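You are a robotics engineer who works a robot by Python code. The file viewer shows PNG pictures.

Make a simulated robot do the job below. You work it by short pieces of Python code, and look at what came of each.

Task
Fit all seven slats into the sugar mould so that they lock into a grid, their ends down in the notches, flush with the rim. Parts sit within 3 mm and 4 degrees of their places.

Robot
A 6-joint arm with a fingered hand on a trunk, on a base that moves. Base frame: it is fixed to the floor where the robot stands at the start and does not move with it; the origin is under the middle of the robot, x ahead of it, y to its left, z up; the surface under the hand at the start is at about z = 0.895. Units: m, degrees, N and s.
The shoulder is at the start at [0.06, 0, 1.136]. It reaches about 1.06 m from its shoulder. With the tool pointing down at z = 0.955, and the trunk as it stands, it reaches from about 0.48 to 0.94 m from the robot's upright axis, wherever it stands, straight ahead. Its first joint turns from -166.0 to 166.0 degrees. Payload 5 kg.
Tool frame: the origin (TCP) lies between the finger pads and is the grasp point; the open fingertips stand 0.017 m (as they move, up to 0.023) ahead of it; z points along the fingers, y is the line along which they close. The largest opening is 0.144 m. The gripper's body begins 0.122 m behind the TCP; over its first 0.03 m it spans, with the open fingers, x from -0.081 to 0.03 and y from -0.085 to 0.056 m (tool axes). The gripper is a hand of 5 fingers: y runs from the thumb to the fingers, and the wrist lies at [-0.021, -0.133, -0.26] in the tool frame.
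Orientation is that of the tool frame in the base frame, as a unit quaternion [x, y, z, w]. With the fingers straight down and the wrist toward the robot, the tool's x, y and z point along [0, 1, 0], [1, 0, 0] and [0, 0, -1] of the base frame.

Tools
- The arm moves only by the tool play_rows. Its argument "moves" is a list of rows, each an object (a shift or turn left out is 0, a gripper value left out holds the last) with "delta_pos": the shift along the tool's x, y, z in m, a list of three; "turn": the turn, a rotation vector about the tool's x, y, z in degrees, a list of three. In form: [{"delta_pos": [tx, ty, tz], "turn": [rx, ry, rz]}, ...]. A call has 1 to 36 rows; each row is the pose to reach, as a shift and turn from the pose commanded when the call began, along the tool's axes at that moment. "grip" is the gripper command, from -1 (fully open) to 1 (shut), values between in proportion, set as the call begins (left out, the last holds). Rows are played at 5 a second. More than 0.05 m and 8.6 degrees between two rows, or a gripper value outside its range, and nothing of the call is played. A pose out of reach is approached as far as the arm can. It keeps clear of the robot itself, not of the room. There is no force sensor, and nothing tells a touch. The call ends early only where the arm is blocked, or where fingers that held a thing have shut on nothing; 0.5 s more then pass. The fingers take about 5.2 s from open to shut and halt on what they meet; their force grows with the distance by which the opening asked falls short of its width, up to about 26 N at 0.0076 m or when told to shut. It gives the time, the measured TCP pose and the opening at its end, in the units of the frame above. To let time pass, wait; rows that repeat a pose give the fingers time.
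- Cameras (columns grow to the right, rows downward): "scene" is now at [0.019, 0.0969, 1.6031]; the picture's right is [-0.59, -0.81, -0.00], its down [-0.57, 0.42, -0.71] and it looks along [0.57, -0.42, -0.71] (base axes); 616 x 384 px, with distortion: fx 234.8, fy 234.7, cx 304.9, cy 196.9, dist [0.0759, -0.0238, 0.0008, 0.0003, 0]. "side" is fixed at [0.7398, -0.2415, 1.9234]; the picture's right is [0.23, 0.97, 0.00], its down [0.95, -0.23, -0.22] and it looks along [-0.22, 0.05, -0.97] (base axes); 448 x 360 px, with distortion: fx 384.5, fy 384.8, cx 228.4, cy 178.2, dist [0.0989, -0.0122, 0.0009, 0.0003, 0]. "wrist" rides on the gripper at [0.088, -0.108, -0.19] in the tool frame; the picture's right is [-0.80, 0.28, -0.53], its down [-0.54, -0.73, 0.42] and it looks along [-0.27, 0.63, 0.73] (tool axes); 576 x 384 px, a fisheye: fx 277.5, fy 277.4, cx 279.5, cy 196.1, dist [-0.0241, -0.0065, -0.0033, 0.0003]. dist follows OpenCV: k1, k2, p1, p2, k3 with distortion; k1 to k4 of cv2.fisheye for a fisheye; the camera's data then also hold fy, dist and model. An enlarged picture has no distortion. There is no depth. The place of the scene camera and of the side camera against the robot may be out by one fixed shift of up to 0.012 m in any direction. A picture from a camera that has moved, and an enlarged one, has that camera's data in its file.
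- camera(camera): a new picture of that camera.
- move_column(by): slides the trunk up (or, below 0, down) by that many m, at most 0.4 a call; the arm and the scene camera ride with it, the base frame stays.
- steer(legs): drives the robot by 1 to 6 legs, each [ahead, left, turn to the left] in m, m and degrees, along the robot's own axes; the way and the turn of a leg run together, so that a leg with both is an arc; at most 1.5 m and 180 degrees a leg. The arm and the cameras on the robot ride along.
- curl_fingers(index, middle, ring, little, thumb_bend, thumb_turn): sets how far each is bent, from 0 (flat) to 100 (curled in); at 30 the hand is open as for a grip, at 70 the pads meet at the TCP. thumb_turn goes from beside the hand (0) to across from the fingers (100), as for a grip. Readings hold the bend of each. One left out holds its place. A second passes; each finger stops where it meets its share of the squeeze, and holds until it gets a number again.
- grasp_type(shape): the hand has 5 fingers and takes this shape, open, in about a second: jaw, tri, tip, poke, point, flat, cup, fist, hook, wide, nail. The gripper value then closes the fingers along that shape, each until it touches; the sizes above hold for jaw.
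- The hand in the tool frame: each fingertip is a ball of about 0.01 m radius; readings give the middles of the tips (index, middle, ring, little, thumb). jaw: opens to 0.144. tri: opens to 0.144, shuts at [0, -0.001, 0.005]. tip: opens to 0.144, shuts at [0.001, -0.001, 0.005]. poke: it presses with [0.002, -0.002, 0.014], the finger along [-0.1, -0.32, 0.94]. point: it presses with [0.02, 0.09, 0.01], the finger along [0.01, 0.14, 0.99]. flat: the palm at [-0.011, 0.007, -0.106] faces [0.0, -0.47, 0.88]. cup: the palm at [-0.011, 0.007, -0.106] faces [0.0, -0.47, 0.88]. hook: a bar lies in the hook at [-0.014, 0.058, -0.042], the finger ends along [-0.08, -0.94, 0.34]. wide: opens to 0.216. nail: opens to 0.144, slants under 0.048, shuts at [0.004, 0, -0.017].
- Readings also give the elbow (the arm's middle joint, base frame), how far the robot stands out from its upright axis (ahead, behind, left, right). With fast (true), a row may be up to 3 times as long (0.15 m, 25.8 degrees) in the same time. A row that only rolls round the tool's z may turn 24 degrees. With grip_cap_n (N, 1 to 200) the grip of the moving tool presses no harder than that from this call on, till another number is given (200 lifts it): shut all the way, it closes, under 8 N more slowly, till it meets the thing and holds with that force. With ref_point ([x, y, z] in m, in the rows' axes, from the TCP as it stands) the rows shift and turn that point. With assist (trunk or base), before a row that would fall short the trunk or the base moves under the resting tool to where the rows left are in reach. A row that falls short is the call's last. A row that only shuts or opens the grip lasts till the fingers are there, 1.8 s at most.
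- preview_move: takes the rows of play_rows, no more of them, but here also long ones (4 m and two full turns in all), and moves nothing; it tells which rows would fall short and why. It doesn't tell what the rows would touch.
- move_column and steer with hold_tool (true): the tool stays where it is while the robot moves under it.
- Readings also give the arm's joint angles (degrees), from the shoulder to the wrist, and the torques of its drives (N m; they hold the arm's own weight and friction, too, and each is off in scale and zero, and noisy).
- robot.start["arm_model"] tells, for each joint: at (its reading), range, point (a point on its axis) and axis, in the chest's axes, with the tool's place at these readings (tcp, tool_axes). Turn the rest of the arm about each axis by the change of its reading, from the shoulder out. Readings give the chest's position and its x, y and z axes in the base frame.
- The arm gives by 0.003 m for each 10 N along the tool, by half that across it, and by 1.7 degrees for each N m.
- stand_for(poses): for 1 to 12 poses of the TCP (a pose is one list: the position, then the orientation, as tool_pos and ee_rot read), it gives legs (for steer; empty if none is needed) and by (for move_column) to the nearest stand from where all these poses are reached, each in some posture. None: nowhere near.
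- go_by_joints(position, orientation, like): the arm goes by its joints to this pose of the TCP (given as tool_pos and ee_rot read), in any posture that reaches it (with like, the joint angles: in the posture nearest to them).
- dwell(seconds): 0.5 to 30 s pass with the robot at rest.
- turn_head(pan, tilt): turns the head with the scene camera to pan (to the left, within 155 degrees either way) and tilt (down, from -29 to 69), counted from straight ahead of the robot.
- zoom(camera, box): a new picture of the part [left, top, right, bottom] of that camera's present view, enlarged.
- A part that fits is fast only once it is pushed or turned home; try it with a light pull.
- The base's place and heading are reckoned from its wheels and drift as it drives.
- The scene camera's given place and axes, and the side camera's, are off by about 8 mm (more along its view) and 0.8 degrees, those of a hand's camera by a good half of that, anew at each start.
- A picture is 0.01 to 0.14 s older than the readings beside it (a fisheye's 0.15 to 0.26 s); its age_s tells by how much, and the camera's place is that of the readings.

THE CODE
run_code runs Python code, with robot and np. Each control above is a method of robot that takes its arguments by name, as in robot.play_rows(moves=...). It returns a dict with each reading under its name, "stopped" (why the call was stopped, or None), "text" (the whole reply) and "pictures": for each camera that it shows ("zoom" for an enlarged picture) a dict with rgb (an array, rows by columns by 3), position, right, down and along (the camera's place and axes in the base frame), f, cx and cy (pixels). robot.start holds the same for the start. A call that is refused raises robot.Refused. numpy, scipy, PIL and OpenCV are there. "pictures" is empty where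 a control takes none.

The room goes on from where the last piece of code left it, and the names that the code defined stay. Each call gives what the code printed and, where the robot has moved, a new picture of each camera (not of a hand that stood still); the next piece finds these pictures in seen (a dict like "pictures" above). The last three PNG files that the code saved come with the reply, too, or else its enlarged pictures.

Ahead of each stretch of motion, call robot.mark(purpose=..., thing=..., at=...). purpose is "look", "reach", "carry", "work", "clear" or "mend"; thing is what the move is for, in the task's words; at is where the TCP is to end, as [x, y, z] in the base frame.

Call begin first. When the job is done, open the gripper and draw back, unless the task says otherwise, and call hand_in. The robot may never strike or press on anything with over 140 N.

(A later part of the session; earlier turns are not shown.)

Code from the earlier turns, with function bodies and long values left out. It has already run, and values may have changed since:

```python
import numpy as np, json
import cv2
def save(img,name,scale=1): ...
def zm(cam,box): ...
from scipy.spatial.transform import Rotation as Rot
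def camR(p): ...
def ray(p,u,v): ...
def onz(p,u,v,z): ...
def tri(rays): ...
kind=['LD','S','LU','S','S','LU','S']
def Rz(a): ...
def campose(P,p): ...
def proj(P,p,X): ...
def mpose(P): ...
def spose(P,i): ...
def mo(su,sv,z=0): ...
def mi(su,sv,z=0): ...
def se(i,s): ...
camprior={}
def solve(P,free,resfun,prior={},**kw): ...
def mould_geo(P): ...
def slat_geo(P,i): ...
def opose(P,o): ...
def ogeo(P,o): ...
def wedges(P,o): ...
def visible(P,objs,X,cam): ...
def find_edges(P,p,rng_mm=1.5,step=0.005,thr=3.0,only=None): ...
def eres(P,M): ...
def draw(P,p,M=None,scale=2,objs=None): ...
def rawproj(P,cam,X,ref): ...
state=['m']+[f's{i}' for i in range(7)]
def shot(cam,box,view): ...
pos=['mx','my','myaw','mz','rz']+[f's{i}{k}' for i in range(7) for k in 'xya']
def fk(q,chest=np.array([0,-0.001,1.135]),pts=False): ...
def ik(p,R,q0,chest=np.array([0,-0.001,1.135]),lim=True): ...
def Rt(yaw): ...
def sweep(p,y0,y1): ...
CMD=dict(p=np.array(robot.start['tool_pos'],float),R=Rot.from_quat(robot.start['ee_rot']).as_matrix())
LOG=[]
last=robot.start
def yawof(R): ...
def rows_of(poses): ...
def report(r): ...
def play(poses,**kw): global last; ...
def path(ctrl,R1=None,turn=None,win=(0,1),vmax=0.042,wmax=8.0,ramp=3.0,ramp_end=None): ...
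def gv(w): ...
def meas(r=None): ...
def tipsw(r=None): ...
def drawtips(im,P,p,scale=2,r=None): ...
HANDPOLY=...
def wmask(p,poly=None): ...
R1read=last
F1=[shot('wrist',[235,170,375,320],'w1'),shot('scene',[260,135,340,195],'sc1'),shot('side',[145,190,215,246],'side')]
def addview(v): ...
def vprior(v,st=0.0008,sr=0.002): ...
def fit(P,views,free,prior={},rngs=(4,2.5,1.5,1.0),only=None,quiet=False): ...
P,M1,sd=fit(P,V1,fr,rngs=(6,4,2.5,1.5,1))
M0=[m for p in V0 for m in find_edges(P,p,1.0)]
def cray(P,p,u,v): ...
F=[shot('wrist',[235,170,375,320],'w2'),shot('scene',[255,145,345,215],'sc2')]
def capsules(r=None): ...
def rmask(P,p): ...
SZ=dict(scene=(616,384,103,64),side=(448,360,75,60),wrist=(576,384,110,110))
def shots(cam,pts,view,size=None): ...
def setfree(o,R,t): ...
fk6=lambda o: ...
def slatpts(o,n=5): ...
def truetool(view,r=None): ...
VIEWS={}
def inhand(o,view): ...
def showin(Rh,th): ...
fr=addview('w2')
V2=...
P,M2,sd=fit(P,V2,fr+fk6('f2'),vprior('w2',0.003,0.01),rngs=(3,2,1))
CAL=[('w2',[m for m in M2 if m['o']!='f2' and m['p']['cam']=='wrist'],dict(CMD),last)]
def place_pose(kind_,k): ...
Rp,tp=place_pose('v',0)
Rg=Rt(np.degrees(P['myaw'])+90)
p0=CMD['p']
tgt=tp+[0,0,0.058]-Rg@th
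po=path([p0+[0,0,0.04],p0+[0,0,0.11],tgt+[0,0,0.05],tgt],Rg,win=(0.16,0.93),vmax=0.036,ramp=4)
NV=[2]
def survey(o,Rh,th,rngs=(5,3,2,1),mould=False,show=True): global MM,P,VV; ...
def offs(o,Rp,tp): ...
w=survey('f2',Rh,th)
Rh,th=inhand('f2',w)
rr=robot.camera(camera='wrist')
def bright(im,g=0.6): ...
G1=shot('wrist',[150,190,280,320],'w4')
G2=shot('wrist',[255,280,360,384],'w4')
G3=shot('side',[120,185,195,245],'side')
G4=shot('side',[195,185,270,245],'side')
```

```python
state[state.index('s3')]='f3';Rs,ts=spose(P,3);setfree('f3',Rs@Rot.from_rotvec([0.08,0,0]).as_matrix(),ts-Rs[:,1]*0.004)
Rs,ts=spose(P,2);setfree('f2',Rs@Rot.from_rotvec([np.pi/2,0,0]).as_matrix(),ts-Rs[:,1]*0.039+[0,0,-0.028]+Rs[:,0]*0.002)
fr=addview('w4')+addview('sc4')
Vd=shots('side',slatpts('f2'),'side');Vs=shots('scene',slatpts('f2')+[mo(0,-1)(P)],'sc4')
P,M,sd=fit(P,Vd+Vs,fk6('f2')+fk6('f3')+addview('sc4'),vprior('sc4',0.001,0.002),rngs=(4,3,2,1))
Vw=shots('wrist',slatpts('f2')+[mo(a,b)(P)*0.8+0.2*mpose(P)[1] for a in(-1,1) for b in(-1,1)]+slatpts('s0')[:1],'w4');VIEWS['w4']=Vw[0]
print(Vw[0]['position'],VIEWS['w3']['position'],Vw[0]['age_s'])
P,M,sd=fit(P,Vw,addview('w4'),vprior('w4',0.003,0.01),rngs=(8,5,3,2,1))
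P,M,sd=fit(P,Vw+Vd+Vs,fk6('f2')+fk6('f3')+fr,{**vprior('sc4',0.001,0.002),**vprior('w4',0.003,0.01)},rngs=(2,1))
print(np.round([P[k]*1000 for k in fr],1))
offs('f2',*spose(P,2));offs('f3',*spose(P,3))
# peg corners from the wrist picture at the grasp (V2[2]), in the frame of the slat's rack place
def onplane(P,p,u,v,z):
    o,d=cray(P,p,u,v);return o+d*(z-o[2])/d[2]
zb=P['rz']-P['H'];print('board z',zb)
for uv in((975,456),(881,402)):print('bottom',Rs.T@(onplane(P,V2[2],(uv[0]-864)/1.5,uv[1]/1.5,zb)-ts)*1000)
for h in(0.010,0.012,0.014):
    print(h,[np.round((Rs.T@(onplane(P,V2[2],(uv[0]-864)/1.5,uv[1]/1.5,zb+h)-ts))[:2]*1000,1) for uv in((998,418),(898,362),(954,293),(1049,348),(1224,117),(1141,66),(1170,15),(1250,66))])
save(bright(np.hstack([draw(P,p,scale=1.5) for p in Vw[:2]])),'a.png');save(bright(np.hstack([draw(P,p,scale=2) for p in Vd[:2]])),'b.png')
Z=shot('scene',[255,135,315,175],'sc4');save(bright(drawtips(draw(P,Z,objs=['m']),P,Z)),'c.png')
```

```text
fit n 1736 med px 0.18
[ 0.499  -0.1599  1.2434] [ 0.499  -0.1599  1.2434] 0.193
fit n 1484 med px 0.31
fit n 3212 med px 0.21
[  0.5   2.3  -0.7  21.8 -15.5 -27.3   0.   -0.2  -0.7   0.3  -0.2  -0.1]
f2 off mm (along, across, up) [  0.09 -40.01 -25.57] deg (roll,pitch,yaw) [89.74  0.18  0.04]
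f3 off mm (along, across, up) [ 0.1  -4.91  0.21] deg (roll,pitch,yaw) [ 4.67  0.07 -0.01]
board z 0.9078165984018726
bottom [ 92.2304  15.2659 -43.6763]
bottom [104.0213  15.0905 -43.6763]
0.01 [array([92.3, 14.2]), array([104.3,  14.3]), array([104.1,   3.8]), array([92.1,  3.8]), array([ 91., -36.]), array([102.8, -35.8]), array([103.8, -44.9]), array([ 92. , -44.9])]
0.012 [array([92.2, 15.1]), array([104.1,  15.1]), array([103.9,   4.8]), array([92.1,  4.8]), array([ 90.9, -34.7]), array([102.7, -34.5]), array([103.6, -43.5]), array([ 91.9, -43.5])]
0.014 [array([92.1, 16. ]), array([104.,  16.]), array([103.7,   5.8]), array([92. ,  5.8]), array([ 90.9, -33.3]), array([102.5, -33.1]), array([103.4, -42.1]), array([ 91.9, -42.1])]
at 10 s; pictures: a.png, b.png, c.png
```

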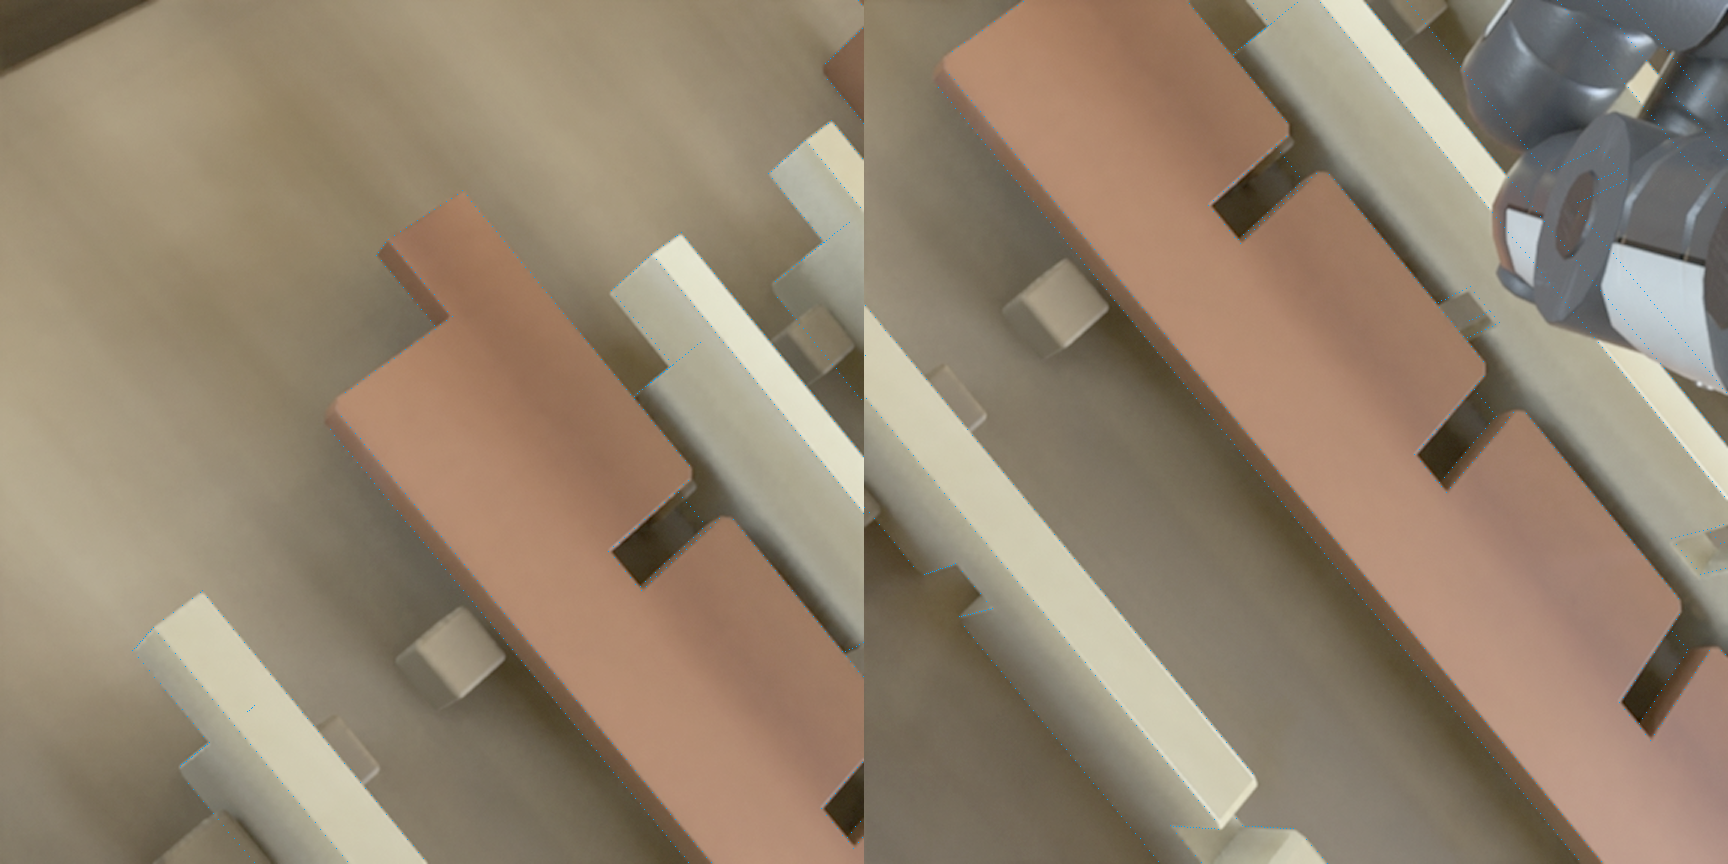

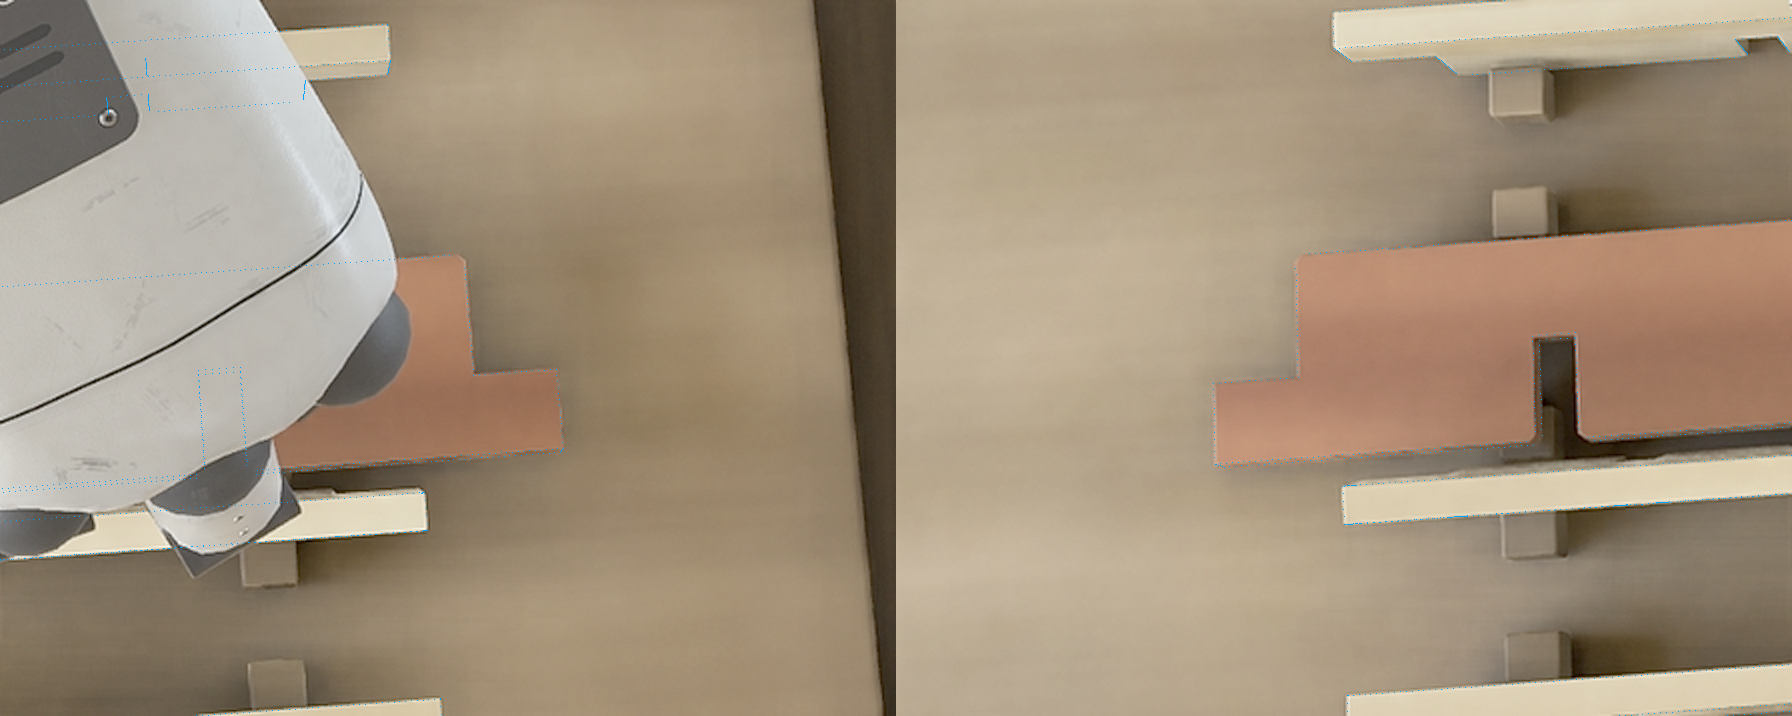

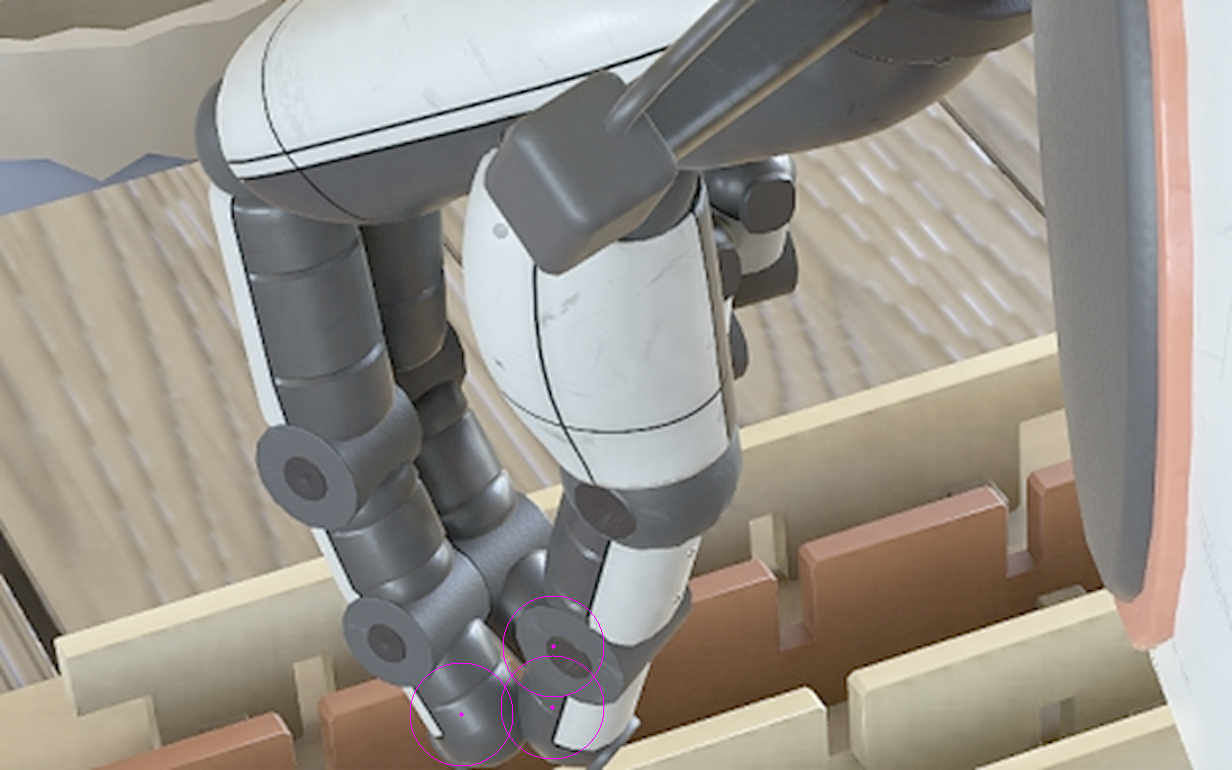

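```python
for p in V2+F: p['objs']=['m','s0','f1g','f2g','f3g','s4','s5','s6']
setfree('f3g',*opose(P,'f3'));setfree('f1g',*spose(P,1))
addview('sc2');wmask(F[0])
Q,M,sd=fit(P,V2+F,fk6('f1g')+fk6('f2g')+fk6('f3g')+addview('w2')+addview('sc2'),{**vprior('w2',0.003,0.01),**vprior('sc2',0.001,0.002)},rngs=(3,2,1))
P=Q
for i in(1,2,3): offs(f'f{i}g',*spose(P,i))
print(np.round([P[k]*1000 for k in addview('w2')],1))
showin(*inhand('f2g','w2')) if False else None
# finger pins in the present scene picture, cut with the plane of the finger's side
pm,Rm_=meas()
def ontoolx(p,u,v,x):
    o,d=cray(P,p,u,v);o=Rm_.T@(o-pm);d=Rm_.T@d;return o+d*(x-o[0])/d[0]
print('view dir',Rm_.T@cray(P,Z,230,350)[1])
WZ=shot('wrist',[235,170,375,320],None);save(bright(drawtips(draw(P,WZ,objs=['m']),P,WZ)),'a.png')
save(bright(draw(P,F[1])),'b.png')
for n,uv,x in(('idxtip',(467,715),0.0118),('DIP',(386,643),0.025),('PIP',(305,478),0.028),('thIP',(571,660),0.011)): print(n,ontoolx(Z,uv[0]/2,uv[1]/2,x))
```

```text
fit n 2237 med px 0.22
f1g off mm (along, across, up) [ 0.03 -0.01 -0.02] deg (roll,pitch,yaw) [0.01 0.01 0.  ]
f2g off mm (along, across, up) [0.09 1.74 0.83] deg (roll,pitch,yaw) [-1.33  0.27 -0.01]
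f3g off mm (along, across, up) [ 0.11 -5.17  0.14] deg (roll,pitch,yaw) [ 5.22 -0.03  0.03]
[ 0.1  0.3 -0.3 -0.4 -0.9 -2.7]
view dir [-0.5096  0.5858  0.6302]
idxtip [0.0118 0.0058 0.0054]
DIP [ 0.025   0.0105 -0.0183]
PIP [ 0.028   0.0225 -0.0528]
thIP [ 0.011  -0.0242 -0.0224]
at 10 s; pictures: a.png, b.png
```

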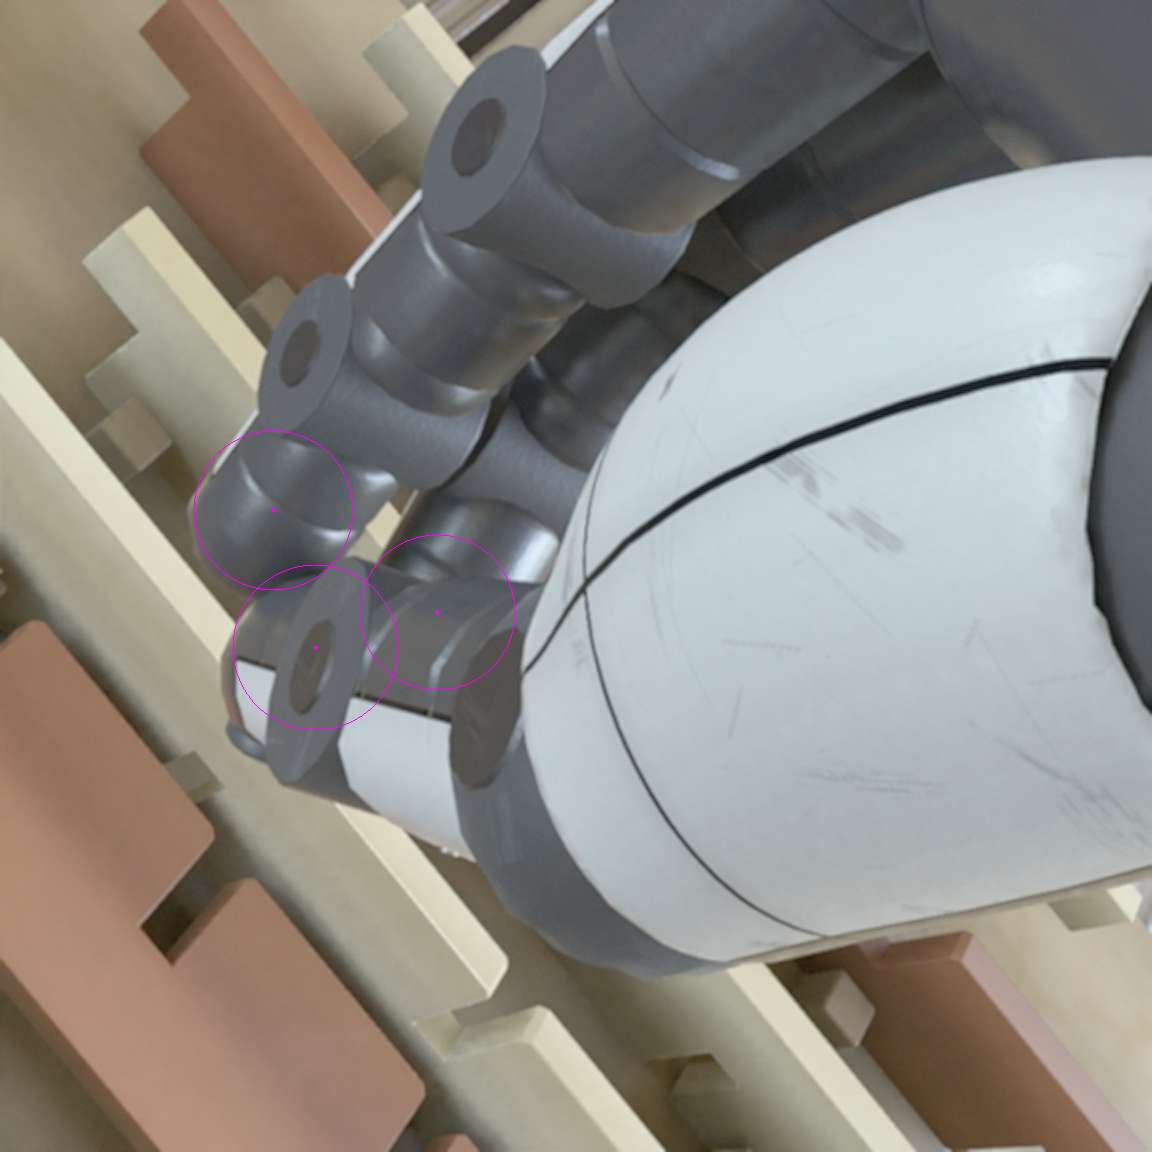

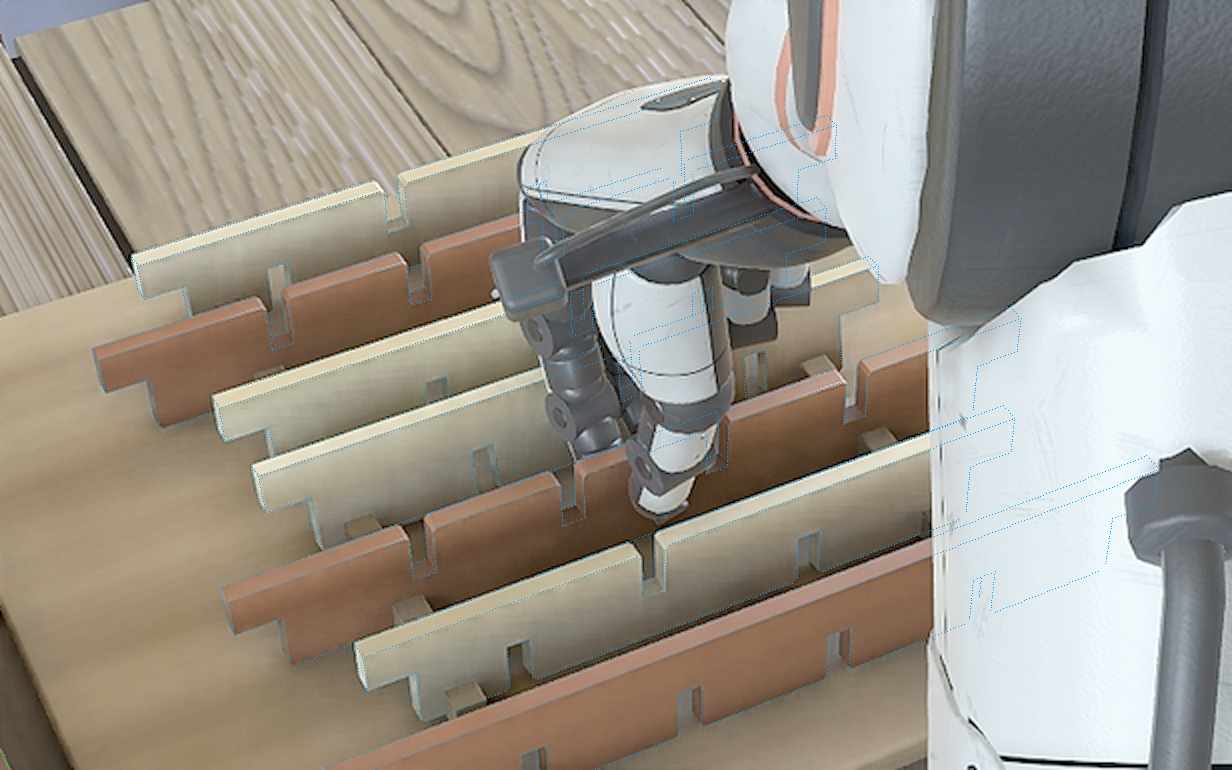

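```python
Rgrasp=LOG[2][1];print(Rgrasp['tool_pos'])
def noview(p): q=dict(p);q['view']=None;return q
def truetoolP(P,pic,view,r):
    p=dict(pic);p['view']=view;R1,c1=campose(P,p);p['view']=None;R2,c2=campose(P,p)
    pm,Rm_=meas(r);Dr=R1.T@R2
    return c1+Dr@(pm-c2),Dr@Rm_
F1[1]['objs']=['m']+[f's{i}' for i in range(7)];addview('sc1')
_l=last;last=R1read;rmask(P,F1[1]);last=_l
Ms1=find_edges(P,F1[1],1.5)
EXTRA=[]
def ex1(Q):
    out=[];p,R=truetoolP(Q,F1[0],'w1',R1read);T=np.array(R1read['fingertips'])@R.T+p
    out+=list(((proj(Q,F1[0],T[:2])-(np.array([(311,412),(463,505)])/2-.25))/4.0).ravel())
    out+=list(((proj(Q,F1[1],T[:2])-(np.array([(569,542),(635,520)])/2-.25))/1.5).ravel())
    p,R=truetoolP(Q,V2[0],'w2',Rgrasp);Rs_,ts_=opose(Q,'f2g')
    out.append(((R@np.array([0,0.001,0.005])+p-ts_)@Rs_[:,1])/0.0005)
    return np.array(out)
EXTRA.append(ex1)
Mg=[m for p in V2 for m in find_edges(P,p,1.0,only=['m','s0','s4','s5','s6','f2g'])]
pr={**camprior,**vprior('w0'),**vprior('w1'),**vprior('w2'),**vprior('sc1',0.0005,0.001)}
Pold=dict(P)
Q,r,sd=solve(P,pos+list(pr)+fk6('f2g'),lambda Q:np.r_[eres(Q,M0+M1+Mg+Ms1),ex1(Q)],pr,max_nfev=60)
print(ex1(P),ex1(Q))
for k in pos[:5]+['s2x','s2y','s2a']+list(pr): print(k,round(Q[k],4),round(sd[k],4),end=' | ')
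def carry_over(Pold,Q,objs):
    R0_,t0_=spose(Pold,2);R1_,t1_=spose(Q,2);global P;P=Q
    for o in objs:
        R,t=opose(Pold,o);setfree(o,R1_@R0_.T@R,R1_@R0_.T@(t-t0_)+t1_)
carry_over(Pold,Q,['f2','f3'])
offs('f2',*spose(P,2))
```

```text
[0.5994, -0.2969, 0.9427]
[-0.3735 -2.8767 -1.291  -2.6934 -1.7944 -0.6091 -0.7169 -0.7796 -5.8305] [-0.2306 -0.7097 -0.9673 -0.4994  0.15    0.0279  1.2549 -0.1854 -0.1843]
mx 0.7204 0.0013 | my 0.0766 0.0009 | myaw -0.1504 0.0026 | mz 0.9585 0.001 | rz 0.9504 0.001 | s2x 0.6015 0.0007 | s2y -0.2968 0.0008 | s2a 1.401 0.0026 | scene0 -0.0087 0.002 | scene1 0.0021 0.0008 | scene2 -0.0018 0.0011 | scene3 0.0094 0.0004 | scene4 0.0031 0.0019 | scene5 -0.0172 0.0018 | side0 0.002 0.0011 | side1 0.0079 0.0012 | side2 -0.0027 0.001 | side3 0.0087 0.0008 | side4 -0.0085 0.0009 | side5 -0.0006 0.0025 | wrist0 0.001 0.0006 | wrist1 -0.0005 0.0007 | wrist2 0.0029 0.001 | wrist3 -0.0041 0.0018 | wrist4 0.0005 0.0016 | wrist5 -0.0024 0.0022 | w0_0 0.0003 0.0006 | w0_1 -0.0002 0.0005 | w0_2 0.0002 0.0006 | w0_3 -0.0001 0.0012 | w0_4 -0.0008 0.0012 | w0_5 0.0002 0.0012 | w1_0 -0.0002 0.0005 | w1_1 0.0002 0.0005 | w1_2 0.0 0.0005 | w1_3 0.0 0.0012 | w1_4 0.0011 0.0012 | w1_5 0.0013 0.0012 | w2_0 0.0 0.0005 | w2_1 0.0001 0.0005 | w2_2 -0.0003 0.0005 | w2_3 -0.0001 0.0012 | w2_4 -0.0004 0.0012 | w2_5 -0.0017 0.0012 | sc1_0 0.0 0.0004 | sc1_1 0.0001 0.0004 | sc1_2 -0.0001 0.0005 | sc1_3 0.0 0.0004 | sc1_4 0.0001 0.0004 | sc1_5 0.0002 0.0008 | f2 off mm (along, across, up) [  0.09 -40.01 -25.57] deg (roll,pitch,yaw) [89.74  0.18  0.11]
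at 10 s; pictures: none, as the robot has not moved
```

```python
Rs,ts=spose(P,2);zb=P['rz']-P['H']
def gpt(x,z,al=0.0,i=2):
    Rs,ts=spose(P,i);return ts-Rs[:,1]*x/1000+Rs[:,0]*al/1000+np.array([0,0,z/1000-P['H']])
def ginv(X,i=2):
    Rs,ts=spose(P,i);d=(np.array(X)-ts)@Rs*1000;return np.stack([-d[...,1],d[...,2]+P['H']*1000,d[...,0]],-1)
Rg=Rt(np.degrees(P['s2a'])-90)
robot.mark(purpose='mend',thing='fallen long slat: tip it upright into its groove',at=(gpt(-13,12)-Rg@np.array([0.02,0.089,0])).tolist())
r=robot.grasp_type(shape='point');last=r;report(r)
Z=shot('scene',[240,115,330,185],'sc4');save(bright(drawtips(draw(P,Z,objs=['m']),P,Z)),'a.png')
```

```text
t 11.4 stopped None pos [0.6249, -0.2204, 1.0533] err mm [0.  0.2 0.3] rot err [0. 0. 0.] w 0.0003
 tips [[0.0204, 0.0945, -0.0031], [-0.0138, -0.0122, -0.0749], [-0.0344, -0.0146, -0.0831], [-0.0516, -0.0146, -0.0882], [0.0249, 0.0468, -0.0374]] bend [25.0, 97.0, 97.0, 96.0, 100.0, 60.0]
 q [31.5, 15.7, 0.0, 101.1, 25.7, 49.3, -83.1] tau [-0.47, -25.29, -0.73, -18.27, 1.36, 0.0, -0.21]
at 11 s; pictures: scene, wrist, side, a.png
```

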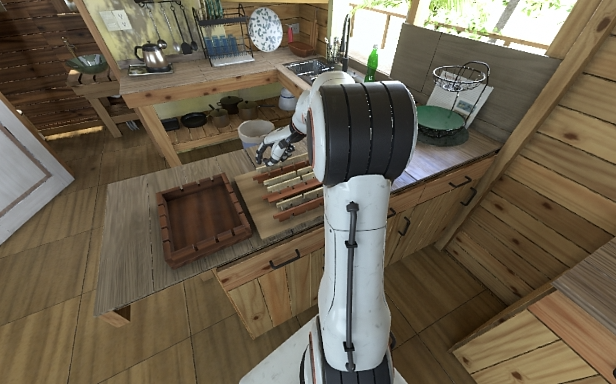

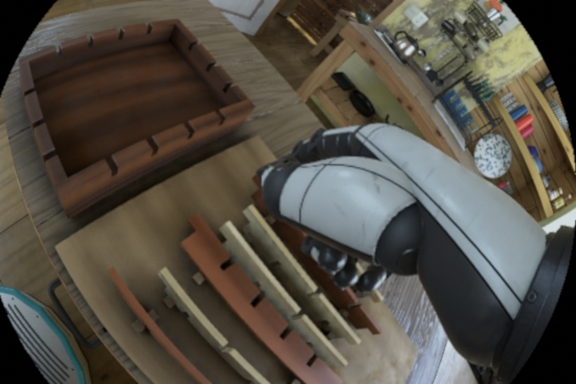

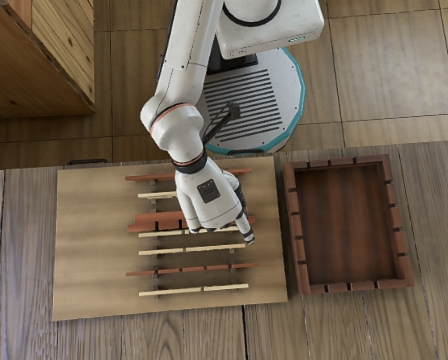

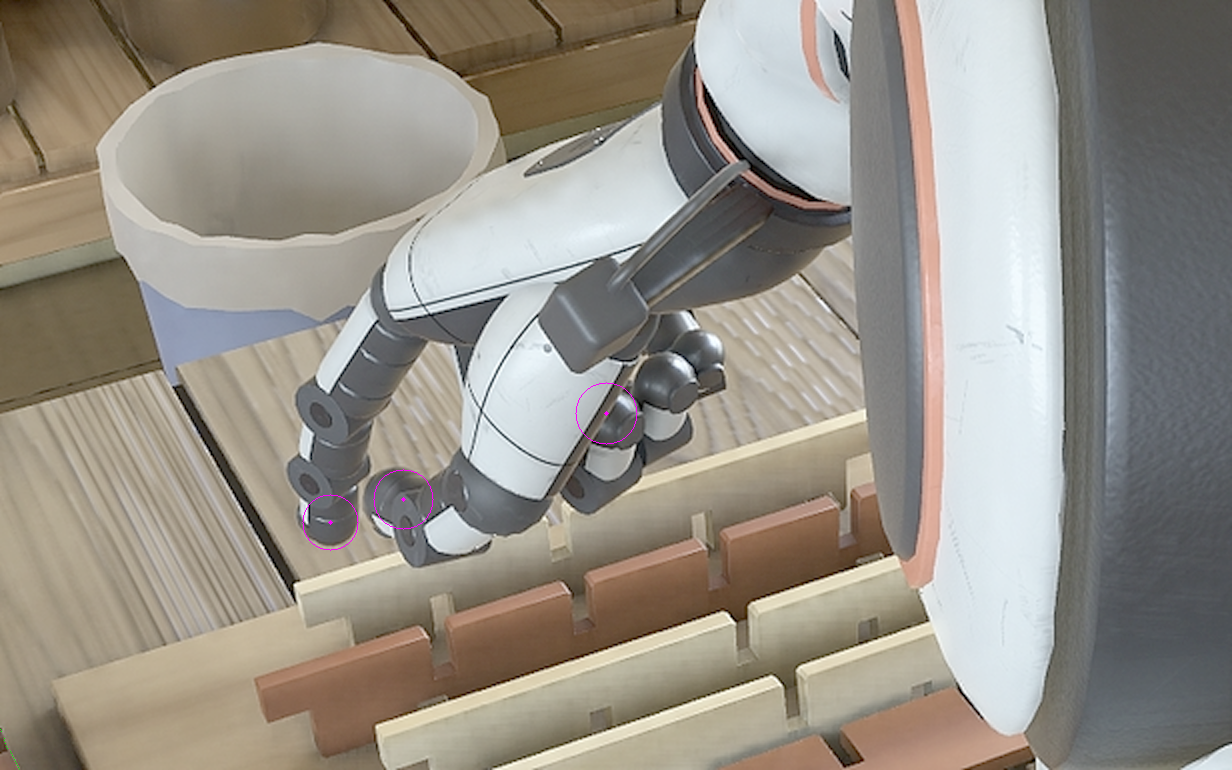

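```python
def tilt(R,deg): return R@Rot.from_rotvec([np.radians(deg),0,0]).as_matrix()
# positive tilt: the wrist rises
print((tilt(Rg,7)@np.array([-0.021,-0.133,-0.26])))
Rpk=tilt(Rg,7)
fr=addview('w5')
Vw=shots('wrist',slatpts('f2')+[mo(a,b)(P)*0.8+0.2*mpose(P)[1] for a in(-1,1) for b in(-1,1)]+slatpts('s0')[:1],'w5');VIEWS['w5']=Vw[0]
P,M,sd=fit(P,Vw,fr+fk6('f3'),vprior('w5',0.003,0.01),rngs=(3,2,1));print(np.round([P[k]*1000 for k in fr],1));offs('f3',*spose(P,3))
CAL.append(('w5',[m for m in M if m['o'][0] in 'ms'],dict(CMD),last));NV[0]=5
pm,Rm_=meas();print('midPIP',ontoolx(Z,574/2,490/2,0.0),'idxDIP',ontoolx(Z,308/2,481/2,0.032),'idxPIP',ontoolx(Z,320/2,417/2,0.032))
tipI=np.array(last['fingertips'][0])
tgt=gpt(-10.2,36)-Rpk@tipI
po=path([tgt+[0,0,0.11],tgt+[0,0,0.05],tgt],Rpk,win=(0,0.7),vmax=0.03)
pv=robot.preview_move(moves=rows_of(po));print(len(po),pv['text'])
for p_,R_ in po: print(np.round(ginv(p_+R_@tipI)),np.round(ginv(p_+R_@np.array([0,-0.083,0.003]))))
print(ik(tgt,Rpk,last['joint angles']))
```

```text
[-0.1024 -0.0037  0.2743]
fit n 1445 med px 0.22
[ 0.4  1.4 -0.4  3.   1.4  0.5]
f3 off mm (along, across, up) [-0.06 -4.96  0.11] deg (roll,pitch,yaw) [ 7.84 -0.09  0.06]
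midPIP [-0.     -0.0087 -0.0512] idxDIP [ 0.032   0.0855 -0.0311] idxPIP [ 0.032   0.072  -0.0626]
12 every row is in reach
fingertips at the last pose, as now bent (base frame): [[0.592, -0.295, 0.943], [0.491, -0.312, 1.027], [0.485, -0.333, 1.035], [0.482, -0.35, 1.041], [0.55, -0.283, 0.983]]
[ 85. 149. 133.] [-69. 144.  42.]
[ 75. 149. 122.] [-80. 145.  35.]
[ 62. 148. 103.] [-98. 147.  25.]
[ 47. 146.  80.] [-120.  149.   14.]
[ 30. 144.  57.] [-140.  150.    4.]
[ 13. 139.  33.] [-160.  149.   -7.]
[ -3. 130.  10.] [-179.  144.  -17.]
[-10. 106.  -0.] [-187.  122.  -20.]
[-10.  78.  -0.] [-187.   94.  -20.]
[-10.  55.  -0.] [-187.   70.  -20.]
[-10.  41.  -0.] [-187.   56.  -20.]
[-10.  36.  -0.] [-187.   52.  -20.]
(array([ 42.3797,  13.2707,   0.    , 118.7131,  28.7539,  31.1527, -70.5492]), np.float64(2.8205290009445207e-13))
at 11 s; pictures: scene, wrist, side, 122_zoom.png, 123_zoom.png, 124_zoom.png
```

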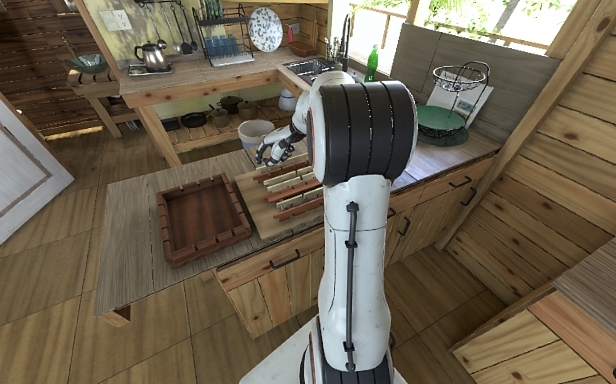

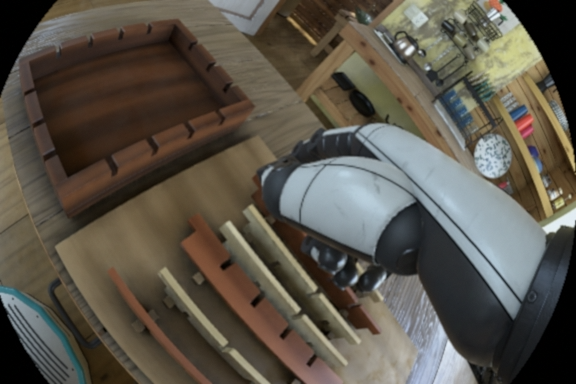

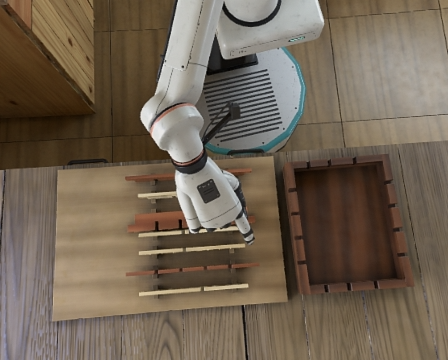

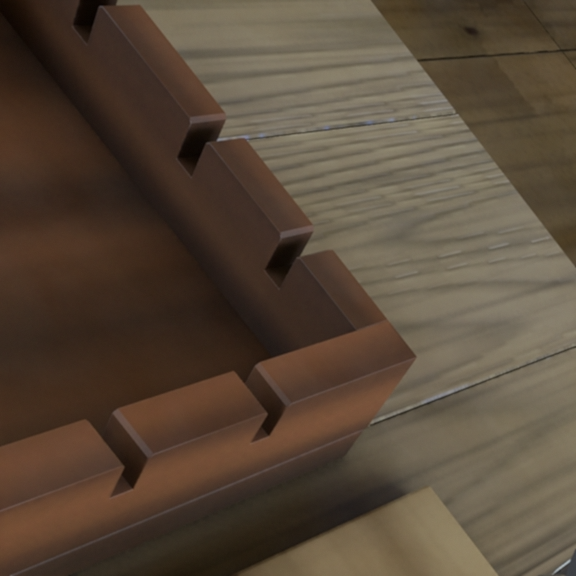

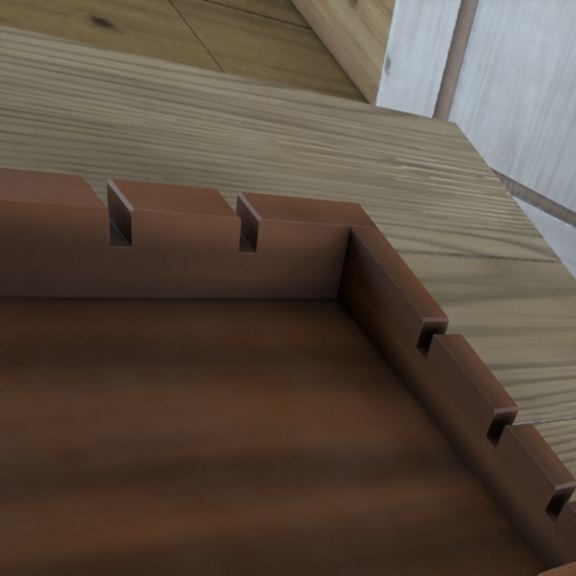

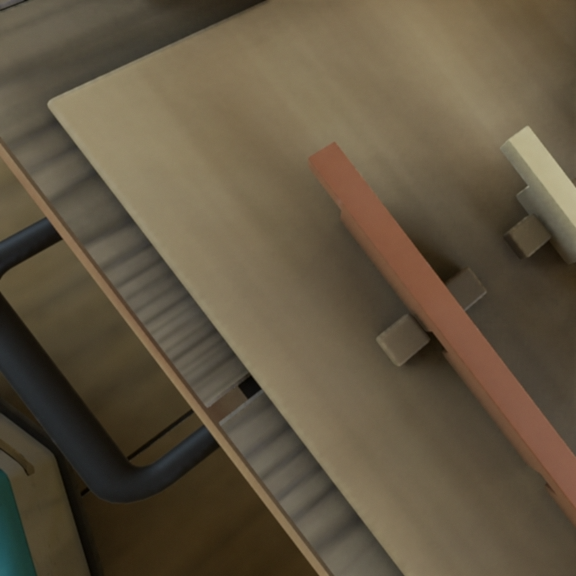

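```python
_play=play
def play(poses,**kw):
    r=_play(poses,**kw)
    if r['stopped']:
        CMD['p'],CMD['R']=meas(r)
    return r
r=robot.curl_fingers(thumb_bend=35,thumb_turn=97);last=r
r=play(po)
def locate(pts,free=(),cams=('wrist','scene','side'),rngs=(4,2.5,1.5,1),extra_w=()):
    global P,VV,MM,Vw,Vs,Vd
    NV[0]+=1;w,s=f'w{NV[0]}',f'sc{NV[0]}';fr=addview(w)+addview(s)
    Vw=shots('wrist',list(pts)+list(extra_w),w);Vs=shots('scene',pts,s) if 'scene' in cams else [];Vd=shots('side',pts,'side') if 'side' in cams else []
    VIEWS[w]=Vw[0];VV=Vw+Vs+Vd;pr={**vprior(w,0.003,0.006),**vprior(s,0.001,0.002)}
    P,_,_=fit(P,Vw+Vs,fr,pr,rngs=rngs,only=[x for x in state if x not in free],quiet=True)
    ks=[k for o in free for k in fk6(o)];pr.update({k:(P[k],0.01 if k[-1] in 'xyz' else 0.2) for k in ks})
    if free: P,_,_=fit(P,VV,ks,pr,rngs=rngs,only=list(free),quiet=True)
    P,MM,sd=fit(P,VV,fr+ks,pr,rngs=(1.5,1))
    print(w,'view',np.round([P[k]*1000 for k in fr],1))
    CAL.append((w,[m for m in MM if m['o'][0] in 'ms' and m['p']['cam']=='wrist'],dict(CMD),last))
    p,R=truetool(w);print('true-cmd mm',np.round((p-CMD['p'])*1000,1),'deg',np.round(np.degrees(Rot.from_matrix(R@CMD['R'].T).as_rotvec()),2))
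    return w
def strip(vs,name,scale=1.5,tips=False,n=2):
    ims=[draw(P,p,scale=scale) for p in vs[:n]]
    if tips: ims=[drawtips(i,P,p,scale) for i,p in zip(ims,vs)]
    h=max(i.shape[0] for i in ims);save(bright(np.hstack([np.pad(i,((0,h-i.shape[0]),(0,0),(0,0))) for i in ims]),0.7),name)
w=locate([gpt(-5,25)]+slatpts('f2'),free=['f2'],extra_w=slatpts('s0')+[mo(0,-1)(P)])
p,R=truetool(w);print('ball',ginv(p+R@np.array(last['fingertips'][0])));offs('f2',*spose(P,2))
strip(Vw,'a.png',tips=True);strip(Vs,'b.png',2,tips=True,n=1);strip(Vd,'c.png',2,tips=True)
```

```text
t 15.6 stopped None pos [0.4966, -0.2973, 0.9522] err mm [1.4 2.  1.1] rot err [0.25 0.14 0.28] w 0.1494
 tips [[0.0185, 0.0896, 0.0001], [-0.0138, -0.0102, -0.082], [-0.034, -0.0144, -0.0844], [-0.0525, -0.0154, -0.0944], [0.006, -0.0751, 0.0042]] bend [28.0, 100.0, 98.0, 99.0, 35.0, 96.0]
 q [42.3, 13.0, 0.0, 118.7, 28.4, 31.6, -70.4] tau [0.19, -23.65, 0.33, -15.98, 0.65, -0.58, -0.21]
fit n 3824 med px 0.2
w6 view [ 2.1 -0.3 -1.   1.   2.5  1.1 -0.2 -0.3 -0.3  0.2 -0.3  0.3]
true-cmd mm [1.3 1.  2.7] deg [0.33 0.27 0.35]
ball [-14.5198  35.6903  -0.0548]
f2 off mm (along, across, up) [  0.09 -40.05 -25.64] deg (roll,pitch,yaw) [89.79  0.19  0.04]
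at 16 s; pictures: scene, wrist, side, a.png, b.png, c.png
```

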